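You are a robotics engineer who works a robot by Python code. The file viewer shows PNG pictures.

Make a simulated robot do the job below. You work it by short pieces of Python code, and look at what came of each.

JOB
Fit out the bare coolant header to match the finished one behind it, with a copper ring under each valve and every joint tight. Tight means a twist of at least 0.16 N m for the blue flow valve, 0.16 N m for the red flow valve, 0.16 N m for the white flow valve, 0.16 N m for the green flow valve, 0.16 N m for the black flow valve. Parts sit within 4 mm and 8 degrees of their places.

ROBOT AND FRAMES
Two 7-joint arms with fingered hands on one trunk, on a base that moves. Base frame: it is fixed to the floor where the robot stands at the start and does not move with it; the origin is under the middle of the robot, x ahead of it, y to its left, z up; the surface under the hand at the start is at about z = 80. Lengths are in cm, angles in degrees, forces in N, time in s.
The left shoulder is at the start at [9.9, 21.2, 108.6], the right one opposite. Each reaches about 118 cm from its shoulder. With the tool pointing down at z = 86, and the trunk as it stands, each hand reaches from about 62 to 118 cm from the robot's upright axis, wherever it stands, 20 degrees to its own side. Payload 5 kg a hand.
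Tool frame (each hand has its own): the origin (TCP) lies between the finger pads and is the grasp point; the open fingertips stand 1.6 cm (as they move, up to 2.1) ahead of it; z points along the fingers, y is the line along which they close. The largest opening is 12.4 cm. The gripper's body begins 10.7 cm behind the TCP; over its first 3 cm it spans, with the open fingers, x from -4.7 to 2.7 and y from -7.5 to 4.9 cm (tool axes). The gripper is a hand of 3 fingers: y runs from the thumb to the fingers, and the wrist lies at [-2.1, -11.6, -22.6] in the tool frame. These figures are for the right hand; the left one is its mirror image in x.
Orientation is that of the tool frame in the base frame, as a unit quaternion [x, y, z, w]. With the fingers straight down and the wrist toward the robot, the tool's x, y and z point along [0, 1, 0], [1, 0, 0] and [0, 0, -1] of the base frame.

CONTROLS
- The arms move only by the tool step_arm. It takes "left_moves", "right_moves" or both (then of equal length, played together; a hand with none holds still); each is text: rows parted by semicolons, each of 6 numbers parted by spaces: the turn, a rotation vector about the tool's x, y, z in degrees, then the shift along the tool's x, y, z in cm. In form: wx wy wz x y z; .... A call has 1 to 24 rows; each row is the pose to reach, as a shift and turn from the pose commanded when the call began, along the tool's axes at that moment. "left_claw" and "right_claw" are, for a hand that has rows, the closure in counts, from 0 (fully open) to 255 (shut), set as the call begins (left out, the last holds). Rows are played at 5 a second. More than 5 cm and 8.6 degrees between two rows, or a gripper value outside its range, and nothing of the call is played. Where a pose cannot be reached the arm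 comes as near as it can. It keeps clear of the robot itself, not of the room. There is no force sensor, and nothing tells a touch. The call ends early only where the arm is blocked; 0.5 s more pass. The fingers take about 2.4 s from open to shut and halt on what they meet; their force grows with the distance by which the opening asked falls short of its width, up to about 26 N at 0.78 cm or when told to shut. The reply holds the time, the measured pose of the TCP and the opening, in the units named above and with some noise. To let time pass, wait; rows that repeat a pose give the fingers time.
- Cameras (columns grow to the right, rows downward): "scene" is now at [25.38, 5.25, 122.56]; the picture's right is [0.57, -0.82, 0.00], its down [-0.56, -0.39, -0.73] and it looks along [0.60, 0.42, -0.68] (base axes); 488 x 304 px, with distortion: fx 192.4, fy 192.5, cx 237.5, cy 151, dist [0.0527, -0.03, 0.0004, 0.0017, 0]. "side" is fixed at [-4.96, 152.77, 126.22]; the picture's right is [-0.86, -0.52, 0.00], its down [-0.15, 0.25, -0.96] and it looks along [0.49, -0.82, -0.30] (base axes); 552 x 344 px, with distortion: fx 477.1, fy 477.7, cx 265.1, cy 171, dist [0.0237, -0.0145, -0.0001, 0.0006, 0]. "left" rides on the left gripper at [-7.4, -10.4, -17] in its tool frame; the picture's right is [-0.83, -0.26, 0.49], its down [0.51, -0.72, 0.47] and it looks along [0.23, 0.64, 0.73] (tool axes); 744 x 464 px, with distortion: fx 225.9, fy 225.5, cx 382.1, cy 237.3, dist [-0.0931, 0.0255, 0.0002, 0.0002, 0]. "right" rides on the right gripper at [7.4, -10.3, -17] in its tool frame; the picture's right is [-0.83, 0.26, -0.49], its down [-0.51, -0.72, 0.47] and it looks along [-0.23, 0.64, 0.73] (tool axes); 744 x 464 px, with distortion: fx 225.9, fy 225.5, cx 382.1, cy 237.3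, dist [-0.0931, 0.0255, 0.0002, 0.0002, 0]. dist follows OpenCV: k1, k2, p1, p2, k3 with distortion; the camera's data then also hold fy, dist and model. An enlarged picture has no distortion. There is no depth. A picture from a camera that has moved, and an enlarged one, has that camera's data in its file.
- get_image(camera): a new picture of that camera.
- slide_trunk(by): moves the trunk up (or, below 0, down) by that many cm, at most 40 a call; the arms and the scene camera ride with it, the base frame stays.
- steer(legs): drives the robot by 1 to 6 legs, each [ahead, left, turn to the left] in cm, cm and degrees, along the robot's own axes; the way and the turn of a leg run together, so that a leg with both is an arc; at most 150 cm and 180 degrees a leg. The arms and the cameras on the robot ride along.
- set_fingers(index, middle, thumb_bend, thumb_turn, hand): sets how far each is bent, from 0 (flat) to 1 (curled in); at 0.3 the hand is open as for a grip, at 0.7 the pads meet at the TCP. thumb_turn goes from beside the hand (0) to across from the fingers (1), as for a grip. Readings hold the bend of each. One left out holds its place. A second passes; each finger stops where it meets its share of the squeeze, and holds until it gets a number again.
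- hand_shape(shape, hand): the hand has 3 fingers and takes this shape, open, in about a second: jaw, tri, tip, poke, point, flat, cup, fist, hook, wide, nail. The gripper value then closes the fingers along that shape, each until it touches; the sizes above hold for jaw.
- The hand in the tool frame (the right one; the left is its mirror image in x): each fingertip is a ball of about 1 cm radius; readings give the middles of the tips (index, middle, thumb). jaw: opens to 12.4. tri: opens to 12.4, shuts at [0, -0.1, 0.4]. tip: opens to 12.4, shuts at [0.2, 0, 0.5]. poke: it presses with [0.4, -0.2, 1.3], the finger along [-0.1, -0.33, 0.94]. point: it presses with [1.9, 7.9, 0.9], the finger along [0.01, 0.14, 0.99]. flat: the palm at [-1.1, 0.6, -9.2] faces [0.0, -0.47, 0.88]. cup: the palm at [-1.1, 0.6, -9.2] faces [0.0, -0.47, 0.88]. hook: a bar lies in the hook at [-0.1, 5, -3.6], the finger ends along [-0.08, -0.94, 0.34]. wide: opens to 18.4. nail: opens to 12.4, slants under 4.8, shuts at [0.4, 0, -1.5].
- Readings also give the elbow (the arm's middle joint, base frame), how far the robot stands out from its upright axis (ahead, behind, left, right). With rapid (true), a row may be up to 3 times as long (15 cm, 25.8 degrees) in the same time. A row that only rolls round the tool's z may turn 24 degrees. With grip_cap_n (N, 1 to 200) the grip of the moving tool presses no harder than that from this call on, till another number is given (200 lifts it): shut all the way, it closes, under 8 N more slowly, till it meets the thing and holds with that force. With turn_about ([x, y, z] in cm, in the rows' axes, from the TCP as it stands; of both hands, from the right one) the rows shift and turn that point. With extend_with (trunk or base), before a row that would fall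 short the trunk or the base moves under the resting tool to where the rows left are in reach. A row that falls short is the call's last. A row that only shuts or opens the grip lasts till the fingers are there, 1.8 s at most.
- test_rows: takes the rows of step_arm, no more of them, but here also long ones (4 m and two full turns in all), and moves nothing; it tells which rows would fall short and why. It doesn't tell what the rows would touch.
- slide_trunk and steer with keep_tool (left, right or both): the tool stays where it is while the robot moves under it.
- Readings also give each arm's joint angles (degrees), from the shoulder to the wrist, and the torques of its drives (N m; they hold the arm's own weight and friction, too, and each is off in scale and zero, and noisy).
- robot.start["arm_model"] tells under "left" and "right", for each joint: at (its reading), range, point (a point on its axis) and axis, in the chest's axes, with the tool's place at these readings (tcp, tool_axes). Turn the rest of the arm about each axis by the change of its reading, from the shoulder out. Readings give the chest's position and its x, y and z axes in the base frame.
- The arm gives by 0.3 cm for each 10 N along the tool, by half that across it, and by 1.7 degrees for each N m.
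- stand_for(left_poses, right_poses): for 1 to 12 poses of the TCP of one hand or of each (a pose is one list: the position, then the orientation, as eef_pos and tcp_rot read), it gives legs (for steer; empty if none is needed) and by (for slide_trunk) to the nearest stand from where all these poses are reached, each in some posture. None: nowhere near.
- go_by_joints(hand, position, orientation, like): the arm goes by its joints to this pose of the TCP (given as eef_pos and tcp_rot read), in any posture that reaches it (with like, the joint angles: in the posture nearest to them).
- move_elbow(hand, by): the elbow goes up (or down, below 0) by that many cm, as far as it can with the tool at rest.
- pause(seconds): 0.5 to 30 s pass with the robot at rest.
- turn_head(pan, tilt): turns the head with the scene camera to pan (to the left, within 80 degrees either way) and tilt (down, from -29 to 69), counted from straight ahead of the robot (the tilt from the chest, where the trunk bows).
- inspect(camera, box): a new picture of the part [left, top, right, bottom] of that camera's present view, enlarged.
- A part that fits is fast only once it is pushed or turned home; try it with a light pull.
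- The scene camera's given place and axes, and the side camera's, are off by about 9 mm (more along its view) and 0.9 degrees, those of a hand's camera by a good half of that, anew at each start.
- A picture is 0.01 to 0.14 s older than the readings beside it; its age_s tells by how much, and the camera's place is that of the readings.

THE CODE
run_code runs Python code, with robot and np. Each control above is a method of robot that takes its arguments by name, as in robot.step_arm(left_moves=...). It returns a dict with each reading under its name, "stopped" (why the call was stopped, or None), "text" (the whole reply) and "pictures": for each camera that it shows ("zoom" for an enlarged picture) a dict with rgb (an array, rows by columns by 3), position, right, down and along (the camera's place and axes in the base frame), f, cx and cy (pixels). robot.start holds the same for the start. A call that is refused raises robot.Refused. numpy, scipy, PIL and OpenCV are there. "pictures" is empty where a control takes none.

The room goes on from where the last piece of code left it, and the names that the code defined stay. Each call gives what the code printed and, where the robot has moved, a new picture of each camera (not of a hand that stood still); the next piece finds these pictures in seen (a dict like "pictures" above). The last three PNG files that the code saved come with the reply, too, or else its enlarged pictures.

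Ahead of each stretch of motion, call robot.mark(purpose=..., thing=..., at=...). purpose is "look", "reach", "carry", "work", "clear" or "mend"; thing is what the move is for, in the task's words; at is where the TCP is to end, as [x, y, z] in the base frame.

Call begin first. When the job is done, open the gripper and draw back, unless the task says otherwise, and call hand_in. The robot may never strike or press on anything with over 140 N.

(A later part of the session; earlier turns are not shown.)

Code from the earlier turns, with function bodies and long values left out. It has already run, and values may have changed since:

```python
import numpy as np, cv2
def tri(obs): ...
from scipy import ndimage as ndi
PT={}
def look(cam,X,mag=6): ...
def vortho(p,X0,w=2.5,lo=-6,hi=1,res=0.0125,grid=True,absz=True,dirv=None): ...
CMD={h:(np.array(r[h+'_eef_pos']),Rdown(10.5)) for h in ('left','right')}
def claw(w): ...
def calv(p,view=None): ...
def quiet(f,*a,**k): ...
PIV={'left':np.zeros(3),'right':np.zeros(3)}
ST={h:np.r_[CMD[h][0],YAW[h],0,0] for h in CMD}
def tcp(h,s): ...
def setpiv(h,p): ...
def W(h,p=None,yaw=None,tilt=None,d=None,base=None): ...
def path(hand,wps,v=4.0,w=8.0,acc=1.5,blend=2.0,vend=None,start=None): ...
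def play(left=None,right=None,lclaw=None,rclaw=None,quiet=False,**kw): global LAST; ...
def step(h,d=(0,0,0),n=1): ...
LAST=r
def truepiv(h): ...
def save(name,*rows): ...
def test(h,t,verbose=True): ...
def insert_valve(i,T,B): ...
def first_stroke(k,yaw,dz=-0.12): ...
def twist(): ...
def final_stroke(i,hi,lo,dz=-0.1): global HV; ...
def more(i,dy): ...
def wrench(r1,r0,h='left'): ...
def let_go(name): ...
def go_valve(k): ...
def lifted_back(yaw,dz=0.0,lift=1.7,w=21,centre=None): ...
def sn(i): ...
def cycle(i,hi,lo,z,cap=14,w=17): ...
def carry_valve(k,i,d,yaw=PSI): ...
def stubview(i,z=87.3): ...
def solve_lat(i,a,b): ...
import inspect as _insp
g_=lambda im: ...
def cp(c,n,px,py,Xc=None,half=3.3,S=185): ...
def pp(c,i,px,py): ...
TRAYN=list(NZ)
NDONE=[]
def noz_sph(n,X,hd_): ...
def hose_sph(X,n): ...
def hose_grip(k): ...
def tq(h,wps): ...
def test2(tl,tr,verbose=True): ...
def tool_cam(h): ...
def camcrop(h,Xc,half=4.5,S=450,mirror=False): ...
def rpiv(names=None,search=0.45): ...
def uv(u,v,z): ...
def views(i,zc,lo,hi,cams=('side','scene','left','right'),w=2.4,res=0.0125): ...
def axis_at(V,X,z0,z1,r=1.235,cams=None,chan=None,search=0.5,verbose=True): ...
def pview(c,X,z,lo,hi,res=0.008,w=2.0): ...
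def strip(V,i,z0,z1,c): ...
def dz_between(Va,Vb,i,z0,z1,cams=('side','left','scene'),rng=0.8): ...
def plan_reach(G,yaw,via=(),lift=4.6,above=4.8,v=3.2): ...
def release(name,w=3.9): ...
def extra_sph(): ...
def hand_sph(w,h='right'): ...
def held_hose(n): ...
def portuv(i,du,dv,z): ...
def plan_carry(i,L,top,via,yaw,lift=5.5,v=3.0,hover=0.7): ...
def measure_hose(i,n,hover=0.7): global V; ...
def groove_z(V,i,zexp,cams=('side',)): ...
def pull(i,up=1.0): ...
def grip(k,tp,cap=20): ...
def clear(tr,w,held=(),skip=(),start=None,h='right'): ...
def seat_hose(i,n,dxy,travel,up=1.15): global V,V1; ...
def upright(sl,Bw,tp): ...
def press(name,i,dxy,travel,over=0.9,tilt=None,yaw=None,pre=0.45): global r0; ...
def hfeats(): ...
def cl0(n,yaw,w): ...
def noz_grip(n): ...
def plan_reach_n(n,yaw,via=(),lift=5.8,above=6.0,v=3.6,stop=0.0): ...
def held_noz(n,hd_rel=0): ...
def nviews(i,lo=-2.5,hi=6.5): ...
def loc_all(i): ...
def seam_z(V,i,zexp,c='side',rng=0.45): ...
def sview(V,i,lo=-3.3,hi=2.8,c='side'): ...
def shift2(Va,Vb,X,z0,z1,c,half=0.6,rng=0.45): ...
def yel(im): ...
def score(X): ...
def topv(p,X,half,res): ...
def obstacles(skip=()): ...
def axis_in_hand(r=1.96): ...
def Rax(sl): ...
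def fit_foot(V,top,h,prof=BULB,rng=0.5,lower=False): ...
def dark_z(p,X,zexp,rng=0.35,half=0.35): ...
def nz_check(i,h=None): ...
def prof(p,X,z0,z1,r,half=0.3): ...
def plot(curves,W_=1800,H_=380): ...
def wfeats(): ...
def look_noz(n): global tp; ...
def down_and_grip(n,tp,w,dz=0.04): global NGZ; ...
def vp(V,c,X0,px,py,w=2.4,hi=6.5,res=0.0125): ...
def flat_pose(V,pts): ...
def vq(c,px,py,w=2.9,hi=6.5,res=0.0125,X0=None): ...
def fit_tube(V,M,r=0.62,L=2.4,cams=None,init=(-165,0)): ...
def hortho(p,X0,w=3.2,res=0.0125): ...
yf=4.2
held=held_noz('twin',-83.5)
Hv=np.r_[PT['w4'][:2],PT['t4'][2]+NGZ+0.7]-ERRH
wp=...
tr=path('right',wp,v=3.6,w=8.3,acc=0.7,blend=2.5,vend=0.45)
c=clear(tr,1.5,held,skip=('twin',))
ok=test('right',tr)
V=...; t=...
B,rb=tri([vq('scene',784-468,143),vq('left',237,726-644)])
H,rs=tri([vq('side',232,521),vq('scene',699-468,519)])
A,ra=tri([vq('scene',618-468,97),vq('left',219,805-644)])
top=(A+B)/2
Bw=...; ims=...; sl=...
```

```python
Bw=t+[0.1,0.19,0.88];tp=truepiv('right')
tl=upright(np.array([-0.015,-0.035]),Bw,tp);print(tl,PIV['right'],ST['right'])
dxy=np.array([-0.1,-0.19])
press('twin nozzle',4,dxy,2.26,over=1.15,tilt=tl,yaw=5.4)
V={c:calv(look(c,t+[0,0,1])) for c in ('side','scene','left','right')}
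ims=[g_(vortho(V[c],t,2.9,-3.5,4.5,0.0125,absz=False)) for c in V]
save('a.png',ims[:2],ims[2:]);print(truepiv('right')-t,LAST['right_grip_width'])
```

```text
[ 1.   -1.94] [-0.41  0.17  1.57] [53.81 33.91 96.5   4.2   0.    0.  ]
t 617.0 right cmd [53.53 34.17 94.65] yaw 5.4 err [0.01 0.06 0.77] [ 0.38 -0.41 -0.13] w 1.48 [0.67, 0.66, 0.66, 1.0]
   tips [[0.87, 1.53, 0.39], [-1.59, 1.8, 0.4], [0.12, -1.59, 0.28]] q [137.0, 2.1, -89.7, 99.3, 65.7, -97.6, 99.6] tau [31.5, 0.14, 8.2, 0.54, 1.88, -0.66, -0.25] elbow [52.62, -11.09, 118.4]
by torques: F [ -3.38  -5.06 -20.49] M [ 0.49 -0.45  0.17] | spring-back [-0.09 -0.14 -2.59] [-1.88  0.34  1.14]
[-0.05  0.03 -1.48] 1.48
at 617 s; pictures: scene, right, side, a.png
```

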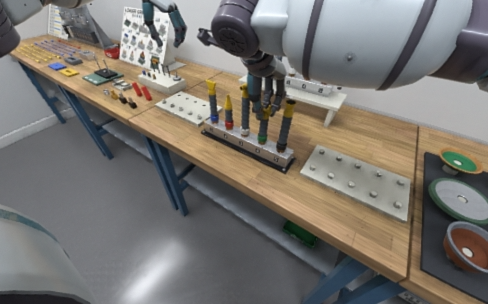

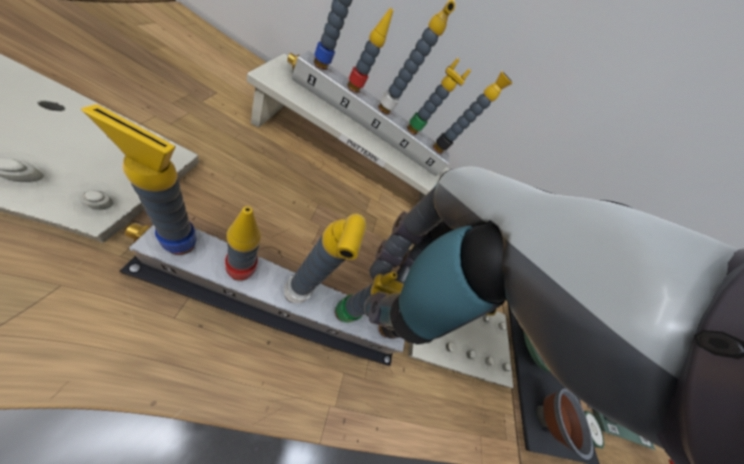

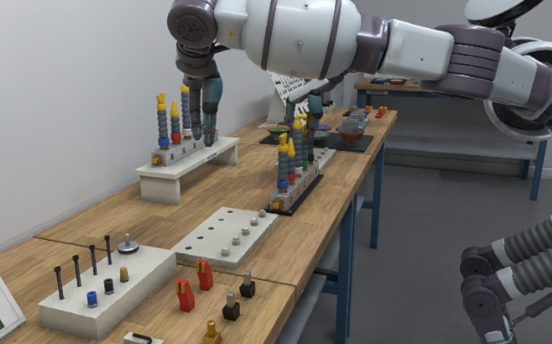

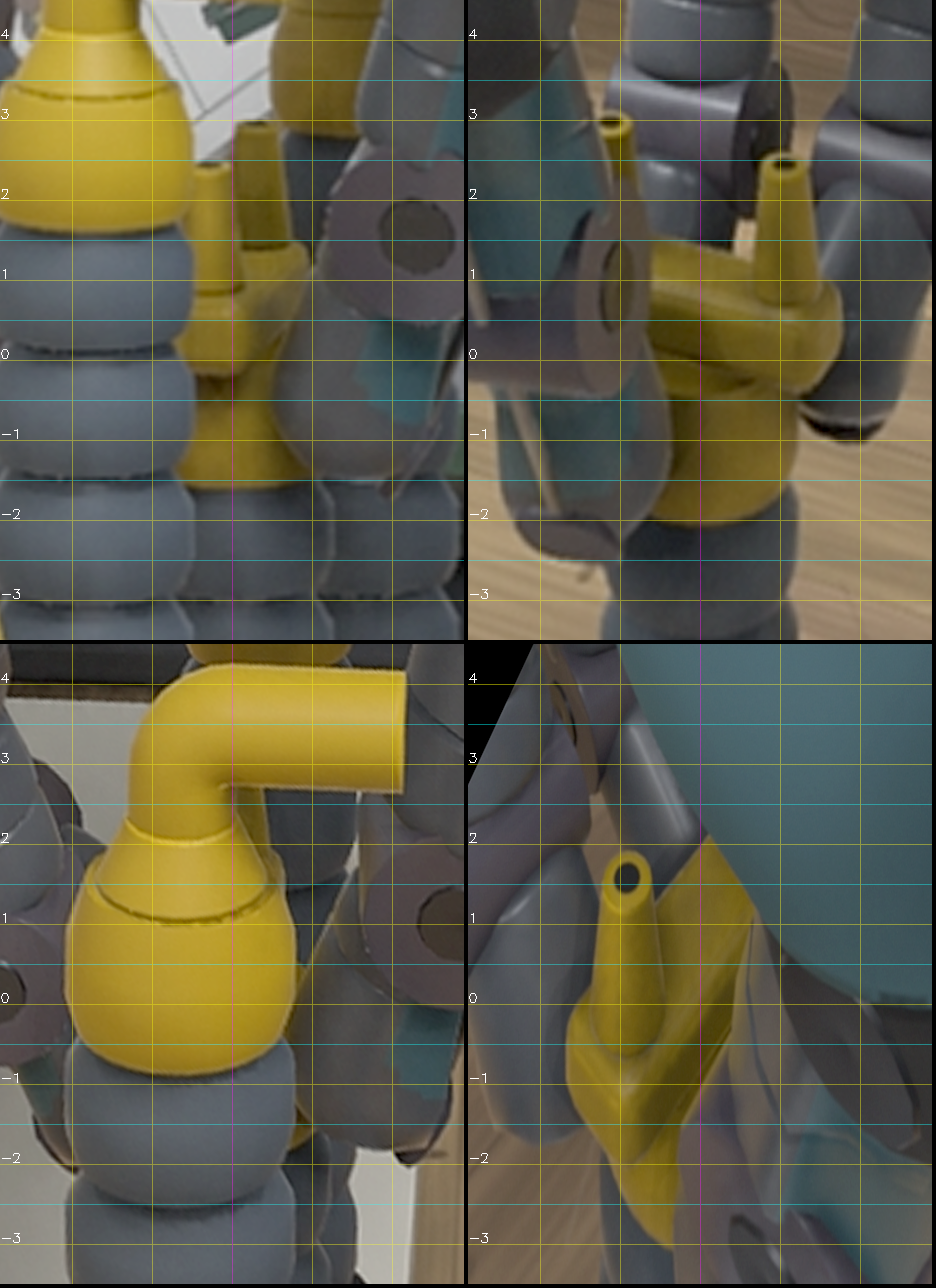

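```python
A0,ra=tri([vq('scene',610-468,122,hi=4.5),vq('side',209,165,hi=4.5)]);B0,rb=tri([vq('scene',785-468,163,hi=4.5),vq('side',257,122,hi=4.5)])
print(A0-t,B0-t,ra,rb,(A0+B0)/2-t,np.linalg.norm(A0-B0),np.degrees(np.arctan2(*(A0-B0)[1::-1])))
V0=V
pull(4,1.25)
V={c:calv(look(c,t+[0,0,1])) for c in ('side','scene','left','right')}
ims=[g_(vortho(V[c],t,2.9,-3.5,4.5,0.0125,absz=False)) for c in V]
save('a.png',ims[:2],ims[2:]);print(truepiv('right')-t,LAST['right_grip_width'])
```

```text
[-0.28  1.21  2.7 ] [ 0.22 -1.15  2.74] [0.0, 0.0] [0.01, 0.01] [-0.03  0.03  2.72] 2.4107006379498053 101.87254152304443
t 618.1 right cmd [53.53 34.17 95.9 ] yaw 5.4 err [ 0.03  0.14 -0.23] [-0.05  0.14  0.03] w 1.43 [0.67, 0.65, 0.66, 1.0]
   tips [[0.87, 1.53, 0.39], [-1.59, 1.8, 0.4], [0.12, -1.59, 0.28]] q [136.7, 2.1, -89.8, 99.1, 65.9, -97.6, 99.4] tau [43.83, 1.41, 18.22, -2.27, -1.07, -0.46, 0.09] elbow [52.32, -11.63, 118.49]
by torques: F [-1.58 -1.18  0.48] M [ 0.12 -0.42 -0.02] | spring-back [-0.07 -0.06 -2.34] [-2.3   0.89  1.3 ]
[-0.09  0.03 -1.32] 1.43
at 618 s; pictures: scene, side, a.png
```

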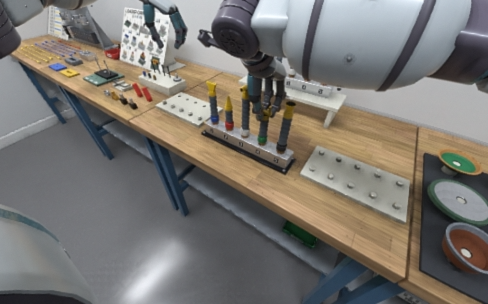

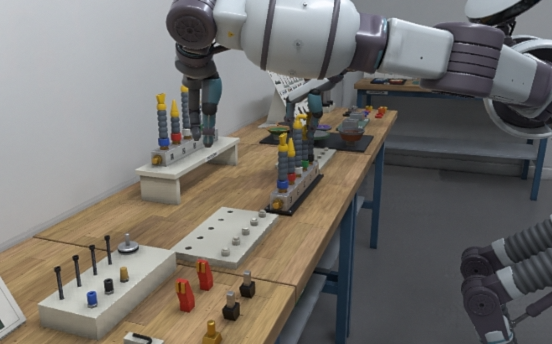

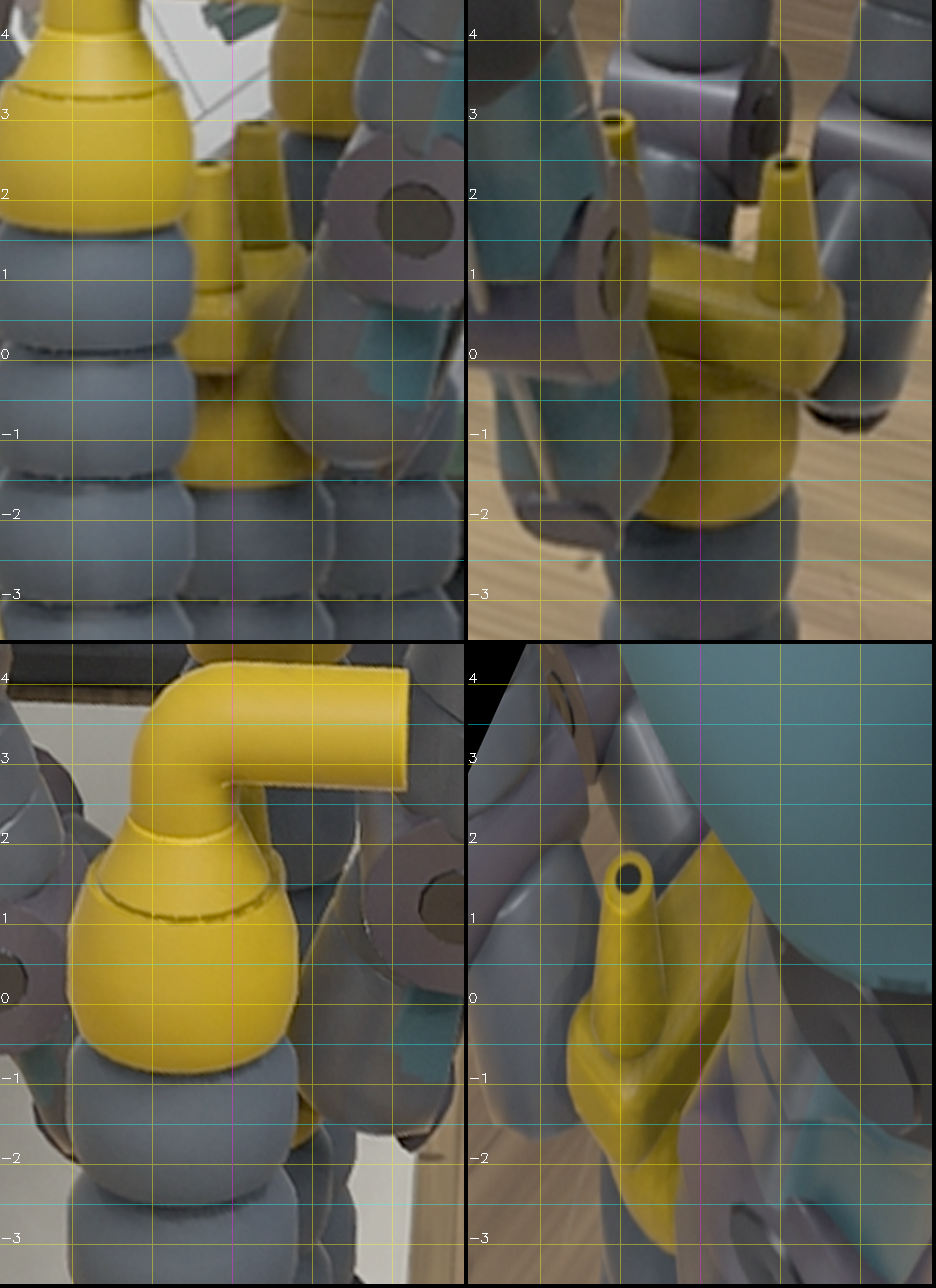

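```python
NDONE.append(4) if 4 not in NDONE else None
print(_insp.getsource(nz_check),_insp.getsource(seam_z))
ims=[]
for i in (1,2,3,5):
    ti=PT['t%d'%i];z=calv(look('scene',ti));ims.append(g_(vortho(z,ti,1.9,-4,3.6,0.01,absz=False)))
save('a.png',ims)
```

```text
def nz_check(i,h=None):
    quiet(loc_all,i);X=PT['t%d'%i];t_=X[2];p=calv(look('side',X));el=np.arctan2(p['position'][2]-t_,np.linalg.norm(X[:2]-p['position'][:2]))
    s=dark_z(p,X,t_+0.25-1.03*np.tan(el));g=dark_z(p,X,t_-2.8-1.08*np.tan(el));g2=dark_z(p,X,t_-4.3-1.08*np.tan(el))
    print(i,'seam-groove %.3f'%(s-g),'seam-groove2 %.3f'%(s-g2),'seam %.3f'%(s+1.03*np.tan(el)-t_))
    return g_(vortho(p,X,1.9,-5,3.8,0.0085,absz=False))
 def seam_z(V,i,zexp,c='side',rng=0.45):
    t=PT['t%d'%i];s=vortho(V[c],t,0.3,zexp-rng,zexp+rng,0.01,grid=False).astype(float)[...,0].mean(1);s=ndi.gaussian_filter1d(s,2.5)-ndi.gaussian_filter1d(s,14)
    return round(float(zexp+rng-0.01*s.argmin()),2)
at 618 s; pictures: a.png
```

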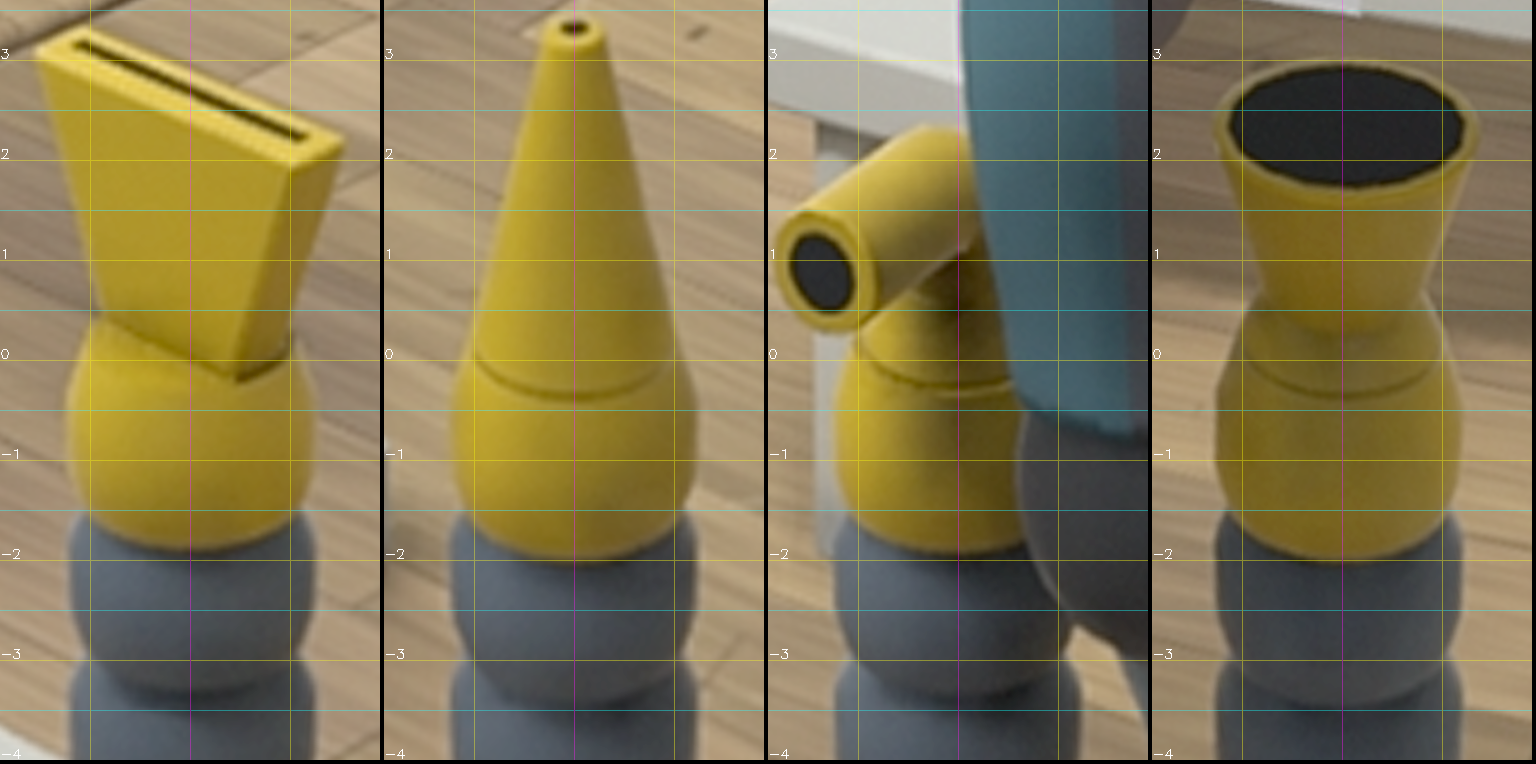

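```python
S_keep=ST['right'].copy();P_keep=PIV['right'].copy()
setpiv('right',[-0.36,-0.05,0.45]);print(ST['right'])
e=PT['t5']+[0,0,-0.45]-np.array([-0.2,0.12,-0.08])
for w in (4.0,4.6,5.2):
    tr=path('right',[W('right',p=ST['right'][:3]*0.5+e*0.5+[0,0,0.8],yaw=10,tilt=(0,0)),W('right',p=e,yaw=10.7,tilt=(0,0))],v=1.6,acc=0.6,blend=2.5,vend=0.3);print(len(tr));clear(tr,w)
print(test('right',tr))
ST['right']=S_keep;PIV['right']=P_keep
print(truepiv('right')-ST['right'][:3])
```

```text
[53.51 33.79 95.46  5.4   1.   -1.94]
9
clear: [((0.65, 5, 'hand'), 'N5'), ((0.74, 0, 'hand'), 'N4'), ((1.01, 5, 'hand'), 'H5'), ((1.2, 0, 'hand'), 'H4')]
9
clear: [((0.95, 5, 'hand'), 'N5'), ((1.02, 0, 'hand'), 'N4'), ((1.28, 5, 'hand'), 'H5'), ((1.48, 0, 'hand'), 'H4')]
9
clear: [((1.25, 5, 'hand'), 'N5'), ((1.3, 0, 'hand'), 'N4'), ((1.56, 5, 'hand'), 'H5'), ((1.76, 0, 'hand'), 'H4')]
True
[-0.26  0.2  -0.14]
at 618 s; pictures: scene, side
```

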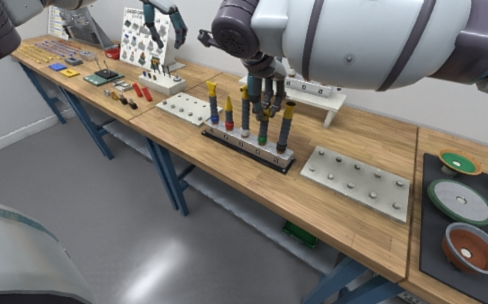

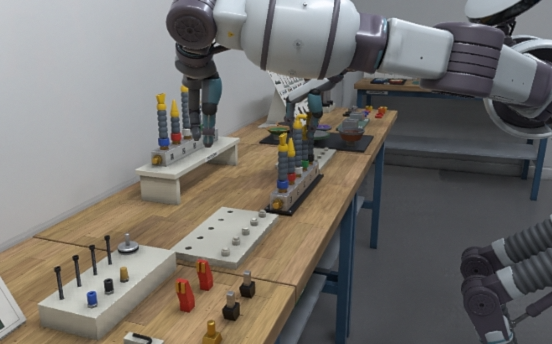

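```python
robot.mark(purpose='clear',thing='twin nozzle',at=list(CMD['right'][0]))
play(right=step('right'),rclaw=claw(4.7),quiet=True);print(LAST['right_grip_width']);assert LAST['right_grip_width']>4.2
setpiv('right',[-0.36,-0.05,0.45])
e=PT['t5']+[0,0,-0.45]-np.array([-0.24,0.14,-0.06])
tr=path('right',[W('right',p=ST['right'][:3]*0.5+e*0.5+[0,0,0.8],yaw=10,tilt=(0,0)),W('right',p=e,yaw=10.7,tilt=(0,0))],v=1.6,acc=0.6,blend=2.5,vend=0.3)
robot.mark(purpose='reach',thing='flared nozzle',at=list(tcp('right',tr[-1])[0]))
play(right=tr)
loc_all(5);t=PT['t5']
V={c:calv(look(c,t+[0,0,1])) for c in ('side','scene','left','right')}
ims=[g_(vortho(V[c],t,2.9,-3.5,4.5,0.0125,absz=False)) for c in V]
save('a.png',ims[:2],ims[2:]);print(truepiv('right')-t,LAST['right_grip_width'])
```

```text
4.63
t 621.9 right cmd [54.97 27.82 98.58] yaw 10.7 err [ 0.    0.14 -0.23] [ 0.18 -0.15  0.01] w 4.64 [0.55, 0.55, 0.57, 1.0]
   tips [[0.76, 3.3, 0.54], [-1.44, 3.4, 0.5], [0.04, -3.38, 0.36]] q [138.3, 12.0, -87.5, 108.0, 66.0, -94.4, 94.3] tau [43.05, 0.01, 18.03, -2.8, -1.08, -0.11, 0.06] elbow [53.55, -19.76, 119.51]
scene ['c4'] pnp scene [ 0.   -0.   -0.   -0.04 -0.01 -0.01] res mm [-0. -0.]
left ['c4'] pnp left [ 0.    0.01  0.    0.14 -0.02 -0.08] res mm [ 0. -0.]
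right ['c4'] pnp right [ 0.   -0.    0.   -0.07 -0.04 -0.08] res mm [-0. -0.]
[-0.08  0.1  -0.44] 4.64
at 622 s; pictures: scene, right, side, a.png
```

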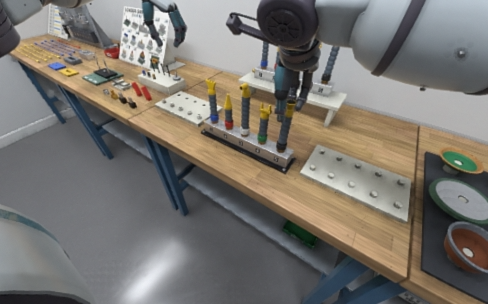

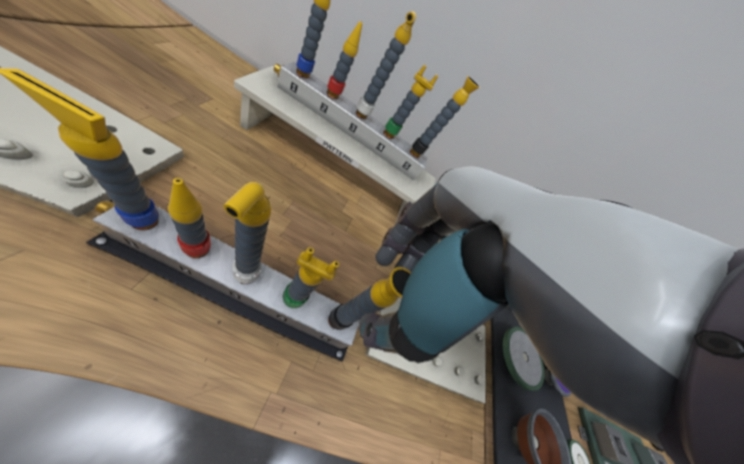

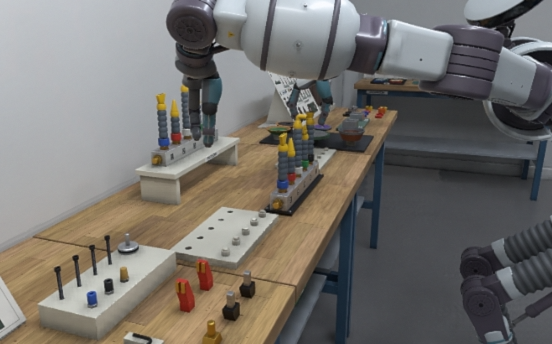

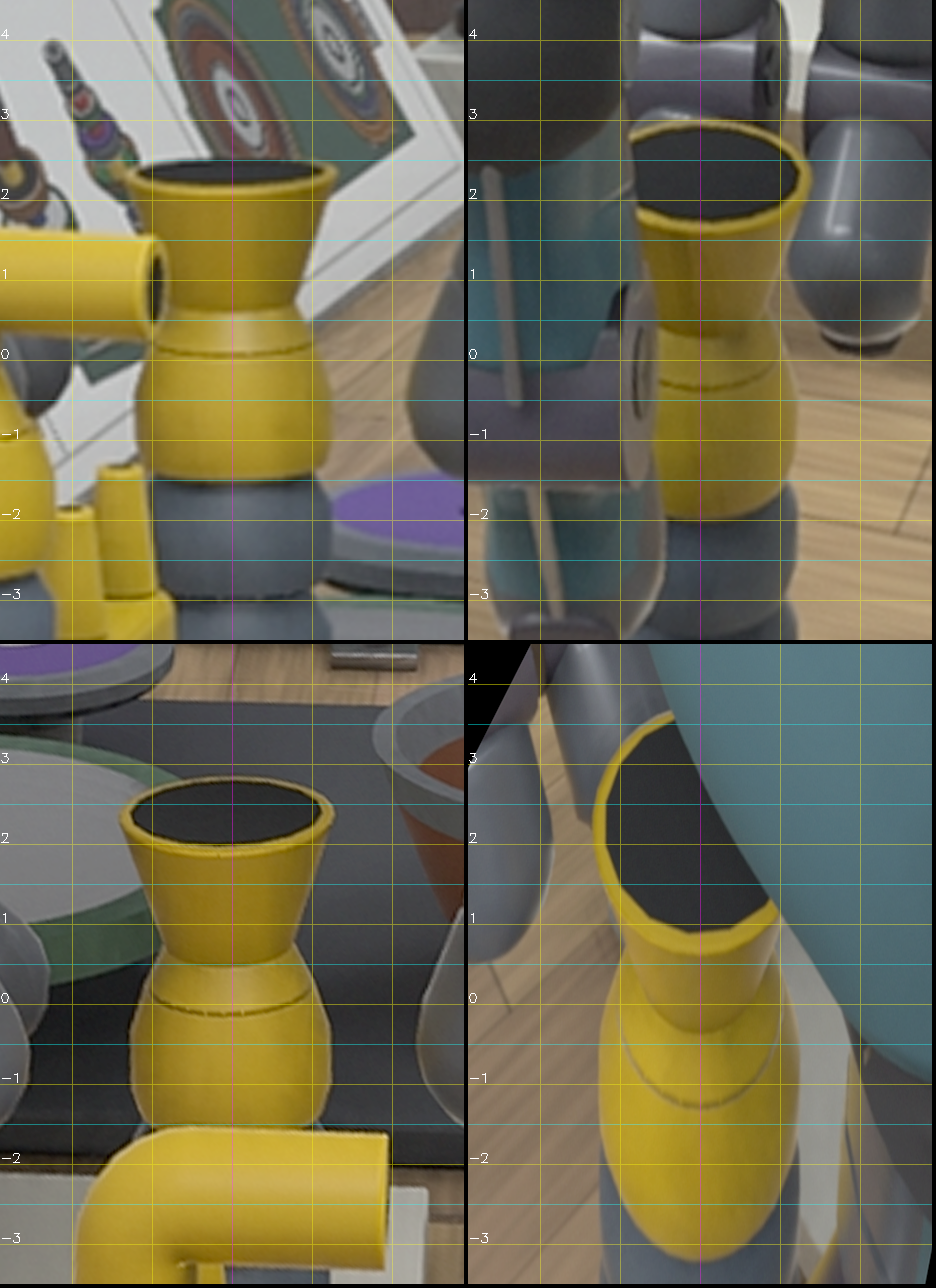

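```python
def vshift(Va,Vb,c,X,z0,z1,w=0.9):
    a,b=[vortho(Vx[c],X,w,z0,z1,0.01,grid=False).astype(np.float32).mean(2) for Vx in (Va,Vb)]
    pa,pb=[np.gradient(ndi.gaussian_filter1d(x.mean(1),2)) for x in (a,b)];n=len(pa)
    s=[(np.corrcoef(pa[40:n-40],pb[40-k:n-40-k])[0,1],k) for k in range(-40,41)]
    r,k=max(s);return k*0.01,round(r,2)
robot.mark(purpose='work',thing='flared nozzle',at=list(CMD['right'][0]+[0,0,0.35]))
Vfree=V;rfree=dict(LAST)
play(right=step('right'),rclaw=255,grip_cap_n=8);wrench(LAST,rfree,'right')
quiet(loc_all,5);Vg={c:calv(look(c,t+[0,0,1])) for c in ('side','scene','left')}
print('after grip',[vshift(Vfree,Vg,c,t,1.4,3.4,0.6) for c in Vg])
r0=dict(LAST);pull(5,0.35)
V={c:calv(look(c,t+[0,0,1])) for c in ('side','scene','left','right')}
print('after pull',[vshift(Vfree,V,c,t,1.4,3.4,0.6) for c in Vg],'hose',vshift(Vfree,V,'side',t,-3.9,-2.1,0.5))
ims=[g_(vortho(V[c],t,2.9,-3.5,4.5,0.0125,absz=False)) for c in V]
save('a.png',ims[:2],ims[2:]);print(truepiv('right')-t,LAST['right_grip_width'])
```

```text
t 623.8 right cmd [54.97 27.82 98.58] yaw 10.7 err [ 0.04  0.17 -0.21] [ 0.18 -0.15  0.01] w 1.59 [0.66, 0.65, 0.64, 1.0]
   tips [[0.84, 1.49, 0.44], [-1.48, 1.64, 0.52], [0.05, -2.04, 0.33]] q [138.3, 12.0, -87.5, 108.0, 66.0, -94.4, 94.3] tau [42.43, -0.04, 17.53, -2.04, -0.95, -0.27, 0.12] elbow [53.55, -19.76, 119.51]
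by torques: F [-1.46 -1.52 -1.38] M [ 0.29 -0.38 -0.04] | spring-back [0.04 0.03 0.02] [0. 0. 0.]
after grip [(0.0, np.float64(1.0)), (-0.01, np.float64(0.94)), (0.01, np.float64(0.99))]
t 624.7 right cmd [54.97 27.82 98.93] yaw 10.7 err [ 0.02  0.25 -0.27] [ 0.18 -0.15  0.01] w 1.68 [0.67, 0.66, 0.64, 1.0]
   tips [[0.88, 1.5, 0.39], [-1.55, 1.64, 0.57], [-0.04, -1.98, 0.29]] q [138.4, 12.0, -87.4, 107.9, 66.1, -94.5, 94.1] tau [46.23, 2.7, 20.33, -3.86, -1.93, -0.49, 0.12] elbow [53.55, -19.76, 119.51]
by torques: F [ 3.07 -1.91  6.71] M [0.24 0.44 0.24] | spring-back [-0.02  0.08  0.29] [0. 0. 0.]
after pull [(0.01, np.float64(1.0)), (0.01, np.float64(0.95)), (0.03, np.float64(0.99))] hose (0.01, np.float64(0.98))
[-0.03  0.13 -0.25] 1.68
at 625 s; pictures: scene, right, side, a.png
```

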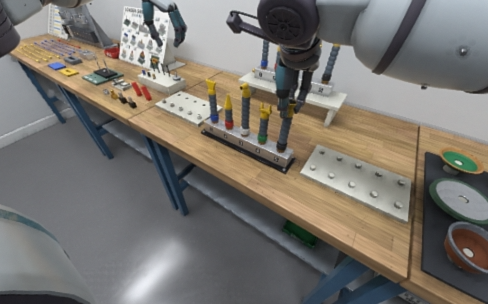

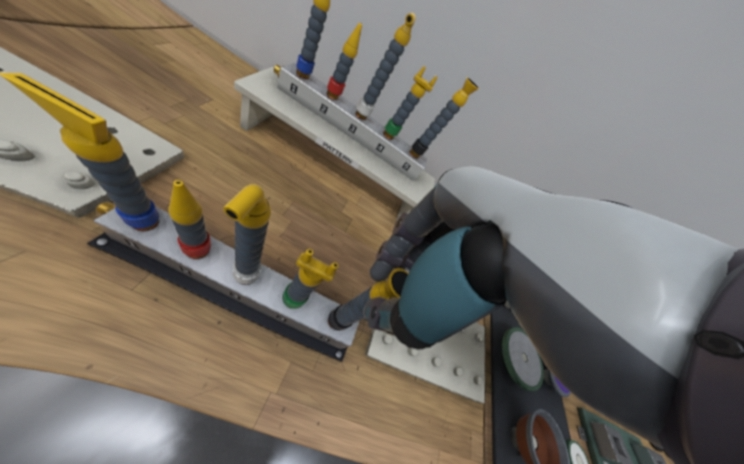

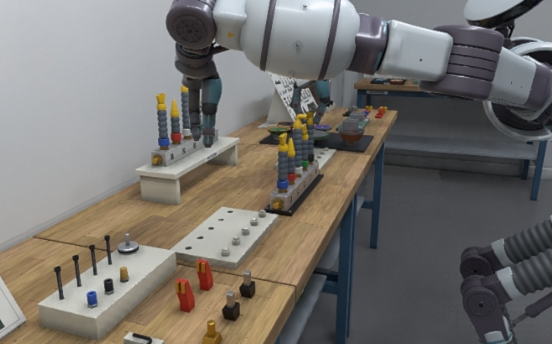

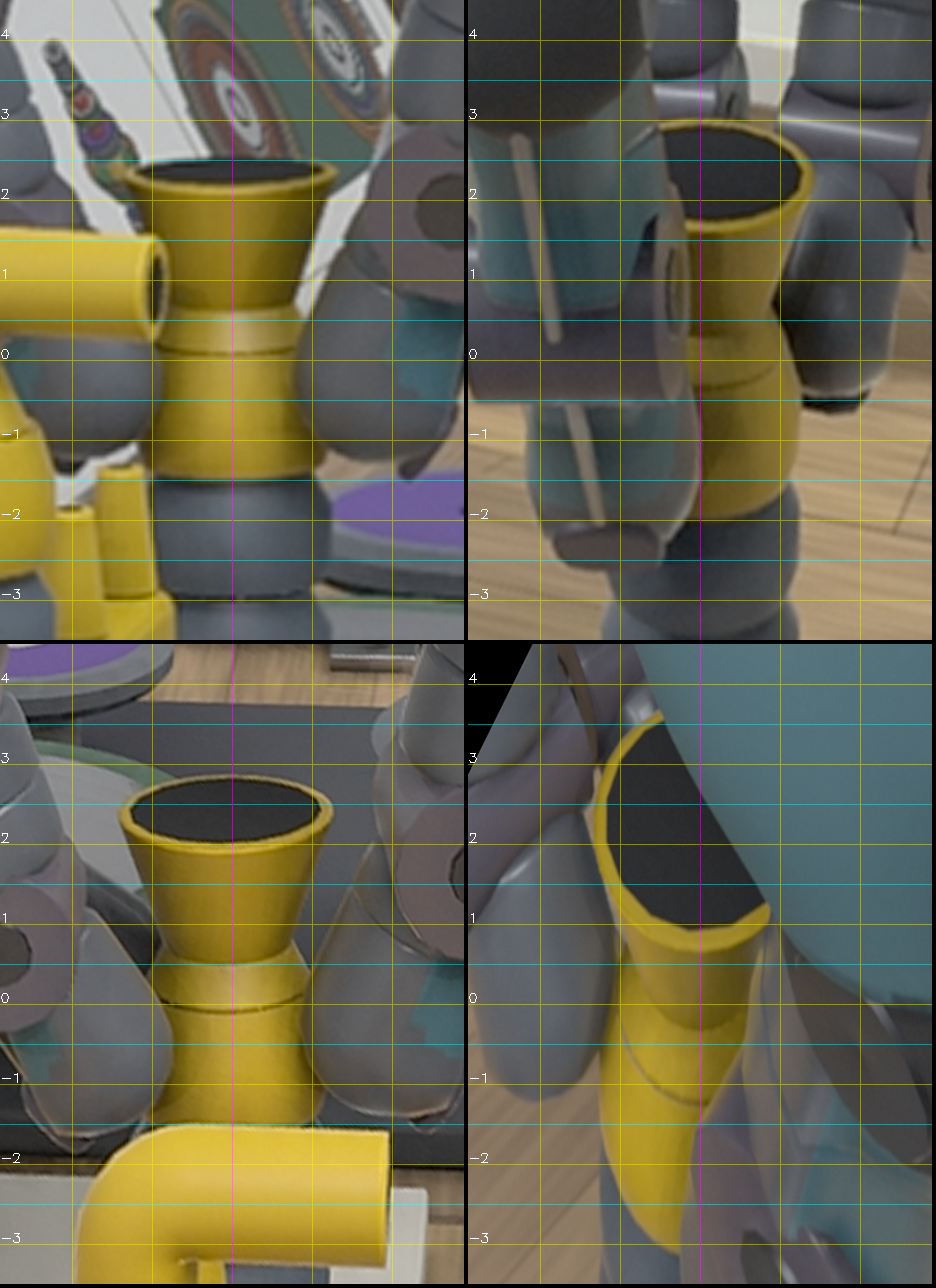

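```python
off=truepiv('right')-ST['right'][:3];print(off)
robot.mark(purpose='clear',thing='flared nozzle',at=list(CMD['right'][0]))
play(right=step('right'),rclaw=claw(4.7),quiet=True);print(LAST['right_grip_width']);assert LAST['right_grip_width']>4.2
t=PT['t4'];e=t+[0,0,-0.5]-np.array([-0.28,0.2,-0.05])
tr=path('right',[W('right',p=ST['right'][:3]*0.5+e*0.5+[0,0,0.6]),W('right',p=e)],v=1.6,acc=0.6,blend=2.5,vend=0.3);assert clear(tr,4.6)>0.6
robot.mark(purpose='reach',thing='twin nozzle',at=list(tcp('right',tr[-1])[0]))
play(right=tr)
loc_all(4)
V={c:calv(look(c,t+[0,0,1])) for c in ('side','scene','left','right')}
ims=[g_(vortho(V[c],t,2.9,-3.5,4.5,0.0125,absz=False)) for c in V]
save('a.png',ims[:2],ims[2:]);print(truepiv('right')-t,LAST['right_grip_width'])
```

```text
[-0.27  0.27 -0.21]
4.74
clear: [((0.94, 8, 'hand'), 'N4'), ((1.03, 0, 'hand'), 'N5'), ((1.37, 8, 'hand'), 'H4'), ((1.39, 2, 'hand'), 'H5')]
t 628.4 right cmd [53.81 34.05 95.52] yaw 10.7 err [ 0.06 -0.   -0.21] [-0.07 -0.09  0.01] w 4.75 [0.55, 0.55, 0.55, 1.0]
   tips [[0.91, 3.27, 0.48], [-1.62, 3.22, 0.49], [-0.03, -3.53, 0.24]] q [136.1, 4.6, -89.2, 101.9, 63.5, -93.9, 95.9] tau [43.01, 0.23, 18.02, -1.65, -1.18, -0.12, 0.13] elbow [52.85, -13.33, 117.7]
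scene ['c4'] pnp scene [ 0.   -0.   -0.   -0.04 -0.01 -0.01] res mm [-0. -0.]
left ['c4'] pnp left [ 0.    0.01  0.    0.14 -0.01 -0.08] res mm [ 0. -0.]
right ['c4'] pnp right [-0.   -0.   -0.   -0.05  0.19 -0.  ] res mm [-0.  0.]
[ 0.08 -0.15 -0.47] 4.75
at 628 s; pictures: scene, right, side, a.png
```

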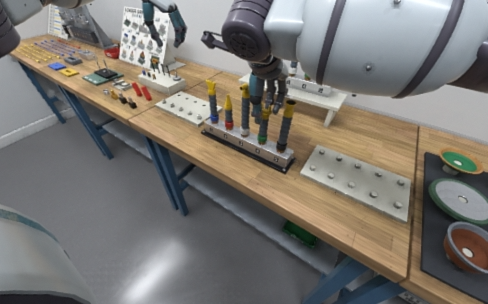

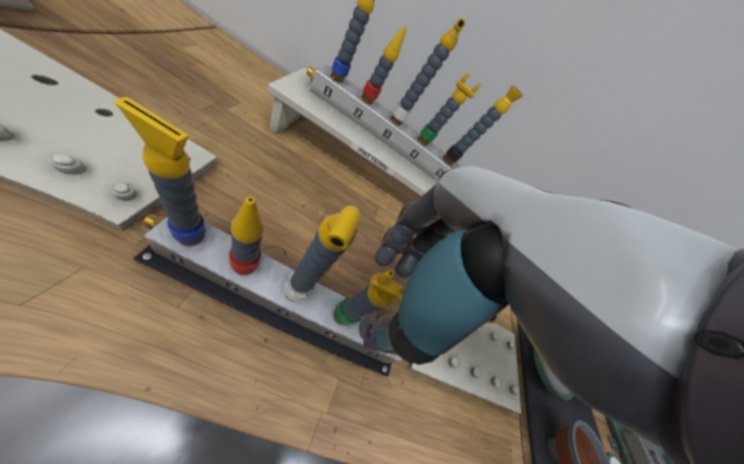

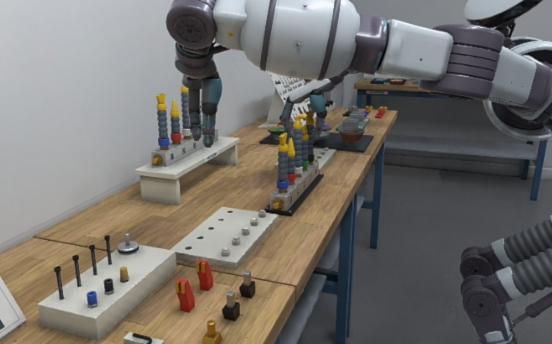

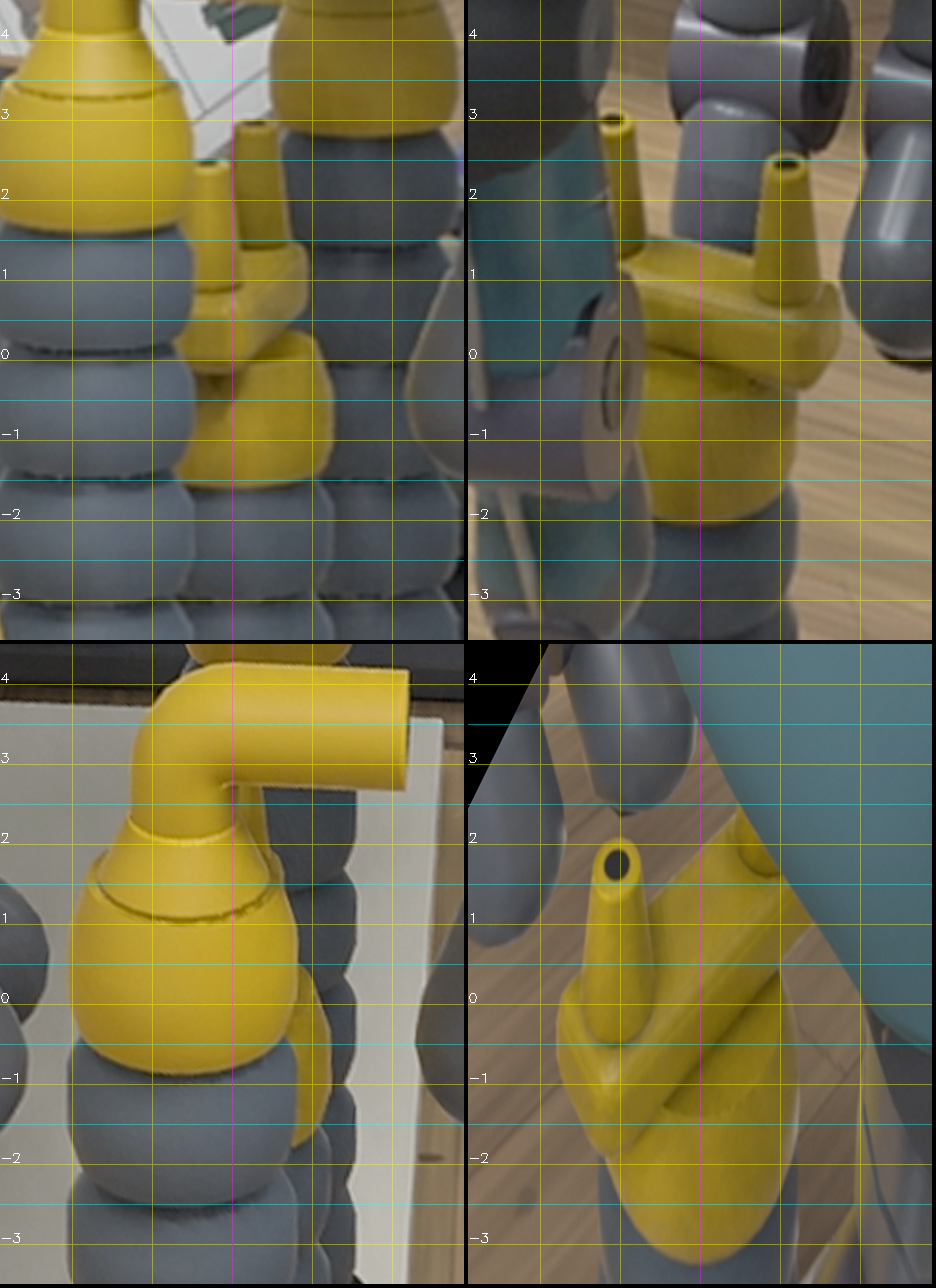

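```python
robot.mark(purpose='work',thing='twin nozzle',at=list(CMD['right'][0]+[0,0,0.4]))
Vfree=V;rfree=dict(LAST)
play(right=step('right'),rclaw=255,grip_cap_n=8);wrench(LAST,rfree,'right')
r0=rfree;pull(4,0.42)
V={c:calv(look(c,t+[0,0,1])) for c in ('side','scene','left','right')}
print('tips',vshift(Vfree,V,'side',t,1.6,3.6,0.55),'foot',vshift(Vfree,V,'side',t,-2.5,-0.8,0.4),vshift(Vfree,V,'scene',t,-2.9,-1.2,0.3),'hose',vshift(Vfree,V,'side',t,-3.9,-2.1,0.5))
ims=[g_(vortho(V[c],t,2.9,-3.5,4.5,0.0125,absz=False)) for c in V]
save('a.png',ims[:2],ims[2:]);print(truepiv('right')-t,LAST['right_grip_width'])
```

```text
t 630.3 right cmd [53.81 34.05 95.52] yaw 10.7 err [ 0.06  0.02 -0.21] [-0.07 -0.09  0.01] w 1.65 [0.66, 0.67, 0.62, 1.0]
   tips [[0.92, 1.59, 0.53], [-1.59, 1.36, 0.52], [-0.02, -2.18, 0.26]] q [136.1, 4.6, -89.2, 101.9, 63.5, -93.9, 95.9] tau [42.99, 0.54, 18.03, -1.75, -0.97, -0.19, 0.14] elbow [52.85, -13.33, 117.7]
by torques: F [ 0.15 -0.42  0.32] M [-0.02  0.25 -0.01] | spring-back [0.   0.02 0.  ] [0. 0. 0.]
t 631.4 right cmd [53.81 34.05 95.94] yaw 10.7 err [ 0.07 -0.06 -0.29] [-0.16 -0.02  0.01] w 1.59 [0.67, 0.67, 0.63, 1.0]
   tips [[0.85, 1.64, 0.37], [-1.59, 1.36, 0.52], [0.09, -2.17, 0.34]] q [136.2, 4.6, -88.9, 101.8, 63.6, -94.1, 95.8] tau [47.47, 1.71, 21.44, -2.34, -1.97, -0.18, 0.21] elbow [52.86, -13.39, 117.69]
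by torques: F [ 0.44 -1.57  7.59] M [0.27 0.16 0.13] | spring-back [ 0.01 -0.06  0.34] [-0.09  0.07 -0.  ]
tips (0.01, np.float64(0.98)) foot (0.01, np.float64(1.0)) (0.0, np.float64(0.94)) hose (0.0, np.float64(0.99))
[ 0.09 -0.13 -0.2 ] 1.59
at 631 s; pictures: scene, right, side, a.png
```

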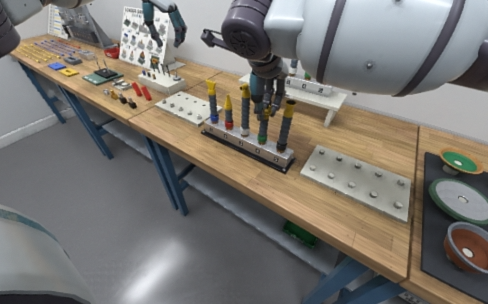

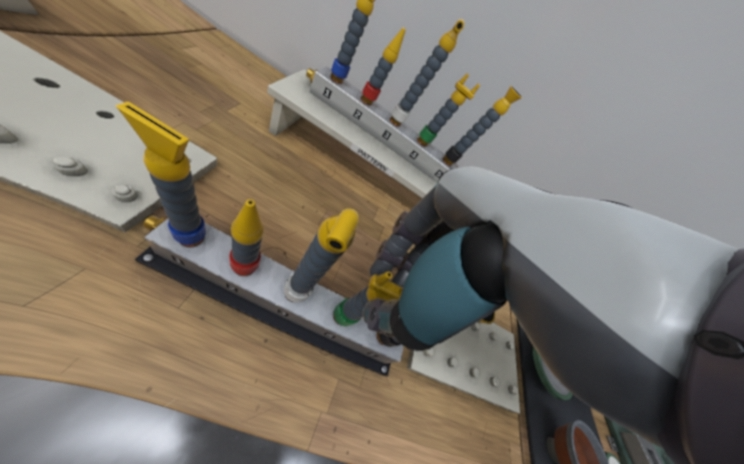

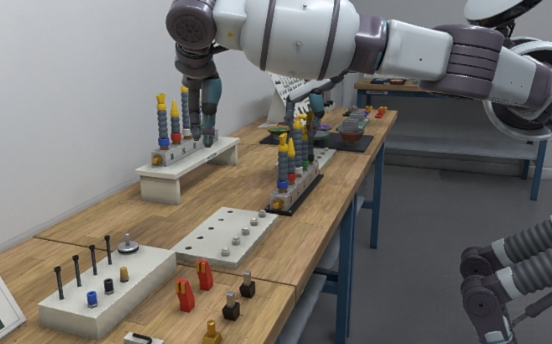

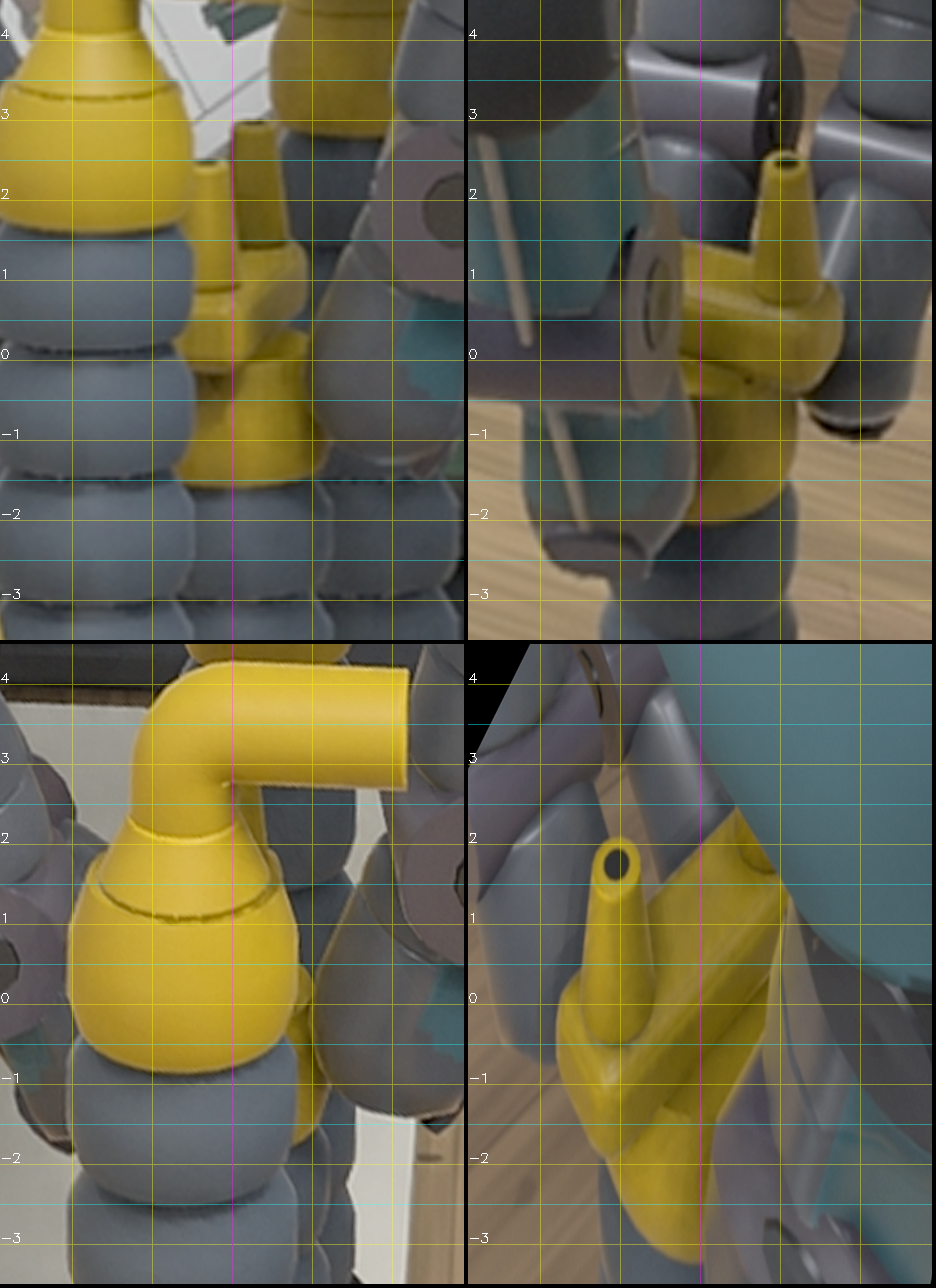

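```python
t3=PT['t3'];e=t3+[0,0,-0.5]-np.array([-0.24,0.1,-0.05])
tube=[(t3+[0,0,1.9]+s*np.array([np.cos(np.radians(-168)),np.sin(np.radians(-168)),0]),0.62) for s in (0.9,1.3,1.7,2.1,2.3)]
for y in (40,50,55,60,65,75):
    P,R=tcp('right',np.r_[t3+[0,0,-0.5],y,0,0])
    print(y,[round(min(np.linalg.norm(P+R@c-q)-r-s for c,r in hand_sph(w) for q,s in tube),2) for w in (1.5,4.7)])
for yf,ym,f,dz in ((60,30,0.5,0.8),(60,20,0.5,0.8),(60,40,0.5,1.5),(65,35,0.5,1.0),(65,25,0.6,0.8)):
    tr=path('right',[W('right',p=ST['right'][:3]*(1-f)+e*f+[0,0,dz],yaw=ym),W('right',p=e,yaw=yf)],v=1.6,w=7,acc=0.6,blend=2.5,vend=0.3);print(yf,ym,f,dz,len(tr),end=' ');clear(tr,4.7)
```

```text
40 [np.float64(-0.73), np.float64(0.57)]
50 [np.float64(-0.35), np.float64(0.88)]
55 [np.float64(-0.16), np.float64(1.05)]
60 [np.float64(0.03), np.float64(1.23)]
65 [np.float64(0.21), np.float64(1.41)]
75 [np.float64(0.47), np.float64(1.79)]
60 30 0.5 0.8 11 clear: [((0.17, 5, 'hand'), 'N3'), ((0.27, 5, 'hand'), 'H3'), ((1.06, 0, 'hand'), 'N4'), ((1.52, 0, 'hand'), 'H4')]
60 20 0.5 0.8 12 clear: [((0.32, 6, 'hand'), 'N3'), ((0.47, 5, 'hand'), 'H3'), ((1.06, 0, 'hand'), 'N4'), ((1.52, 0, 'hand'), 'H4')]
60 40 0.5 1.5 11 clear: [((-0.12, 6, 'hand'), 'N3'), ((0.19, 6, 'hand'), 'H3'), ((1.06, 0, 'hand'), 'N4'), ((1.52, 0, 'hand'), 'H4')]
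65 35 0.5 1.0 12 clear: [((-0.02, 6, 'hand'), 'N3'), ((0.13, 6, 'hand'), 'H3'), ((1.06, 0, 'hand'), 'N4'), ((1.52, 0, 'hand'), 'H4')]
65 25 0.6 0.8 13 clear: [((0.3, 6, 'hand'), 'N3'), ((0.53, 6, 'hand'), 'H3'), ((1.06, 0, 'hand'), 'N4'), ((1.52, 0, 'hand'), 'H4')]
at 631 s; pictures: none, as the robot has not moved
```

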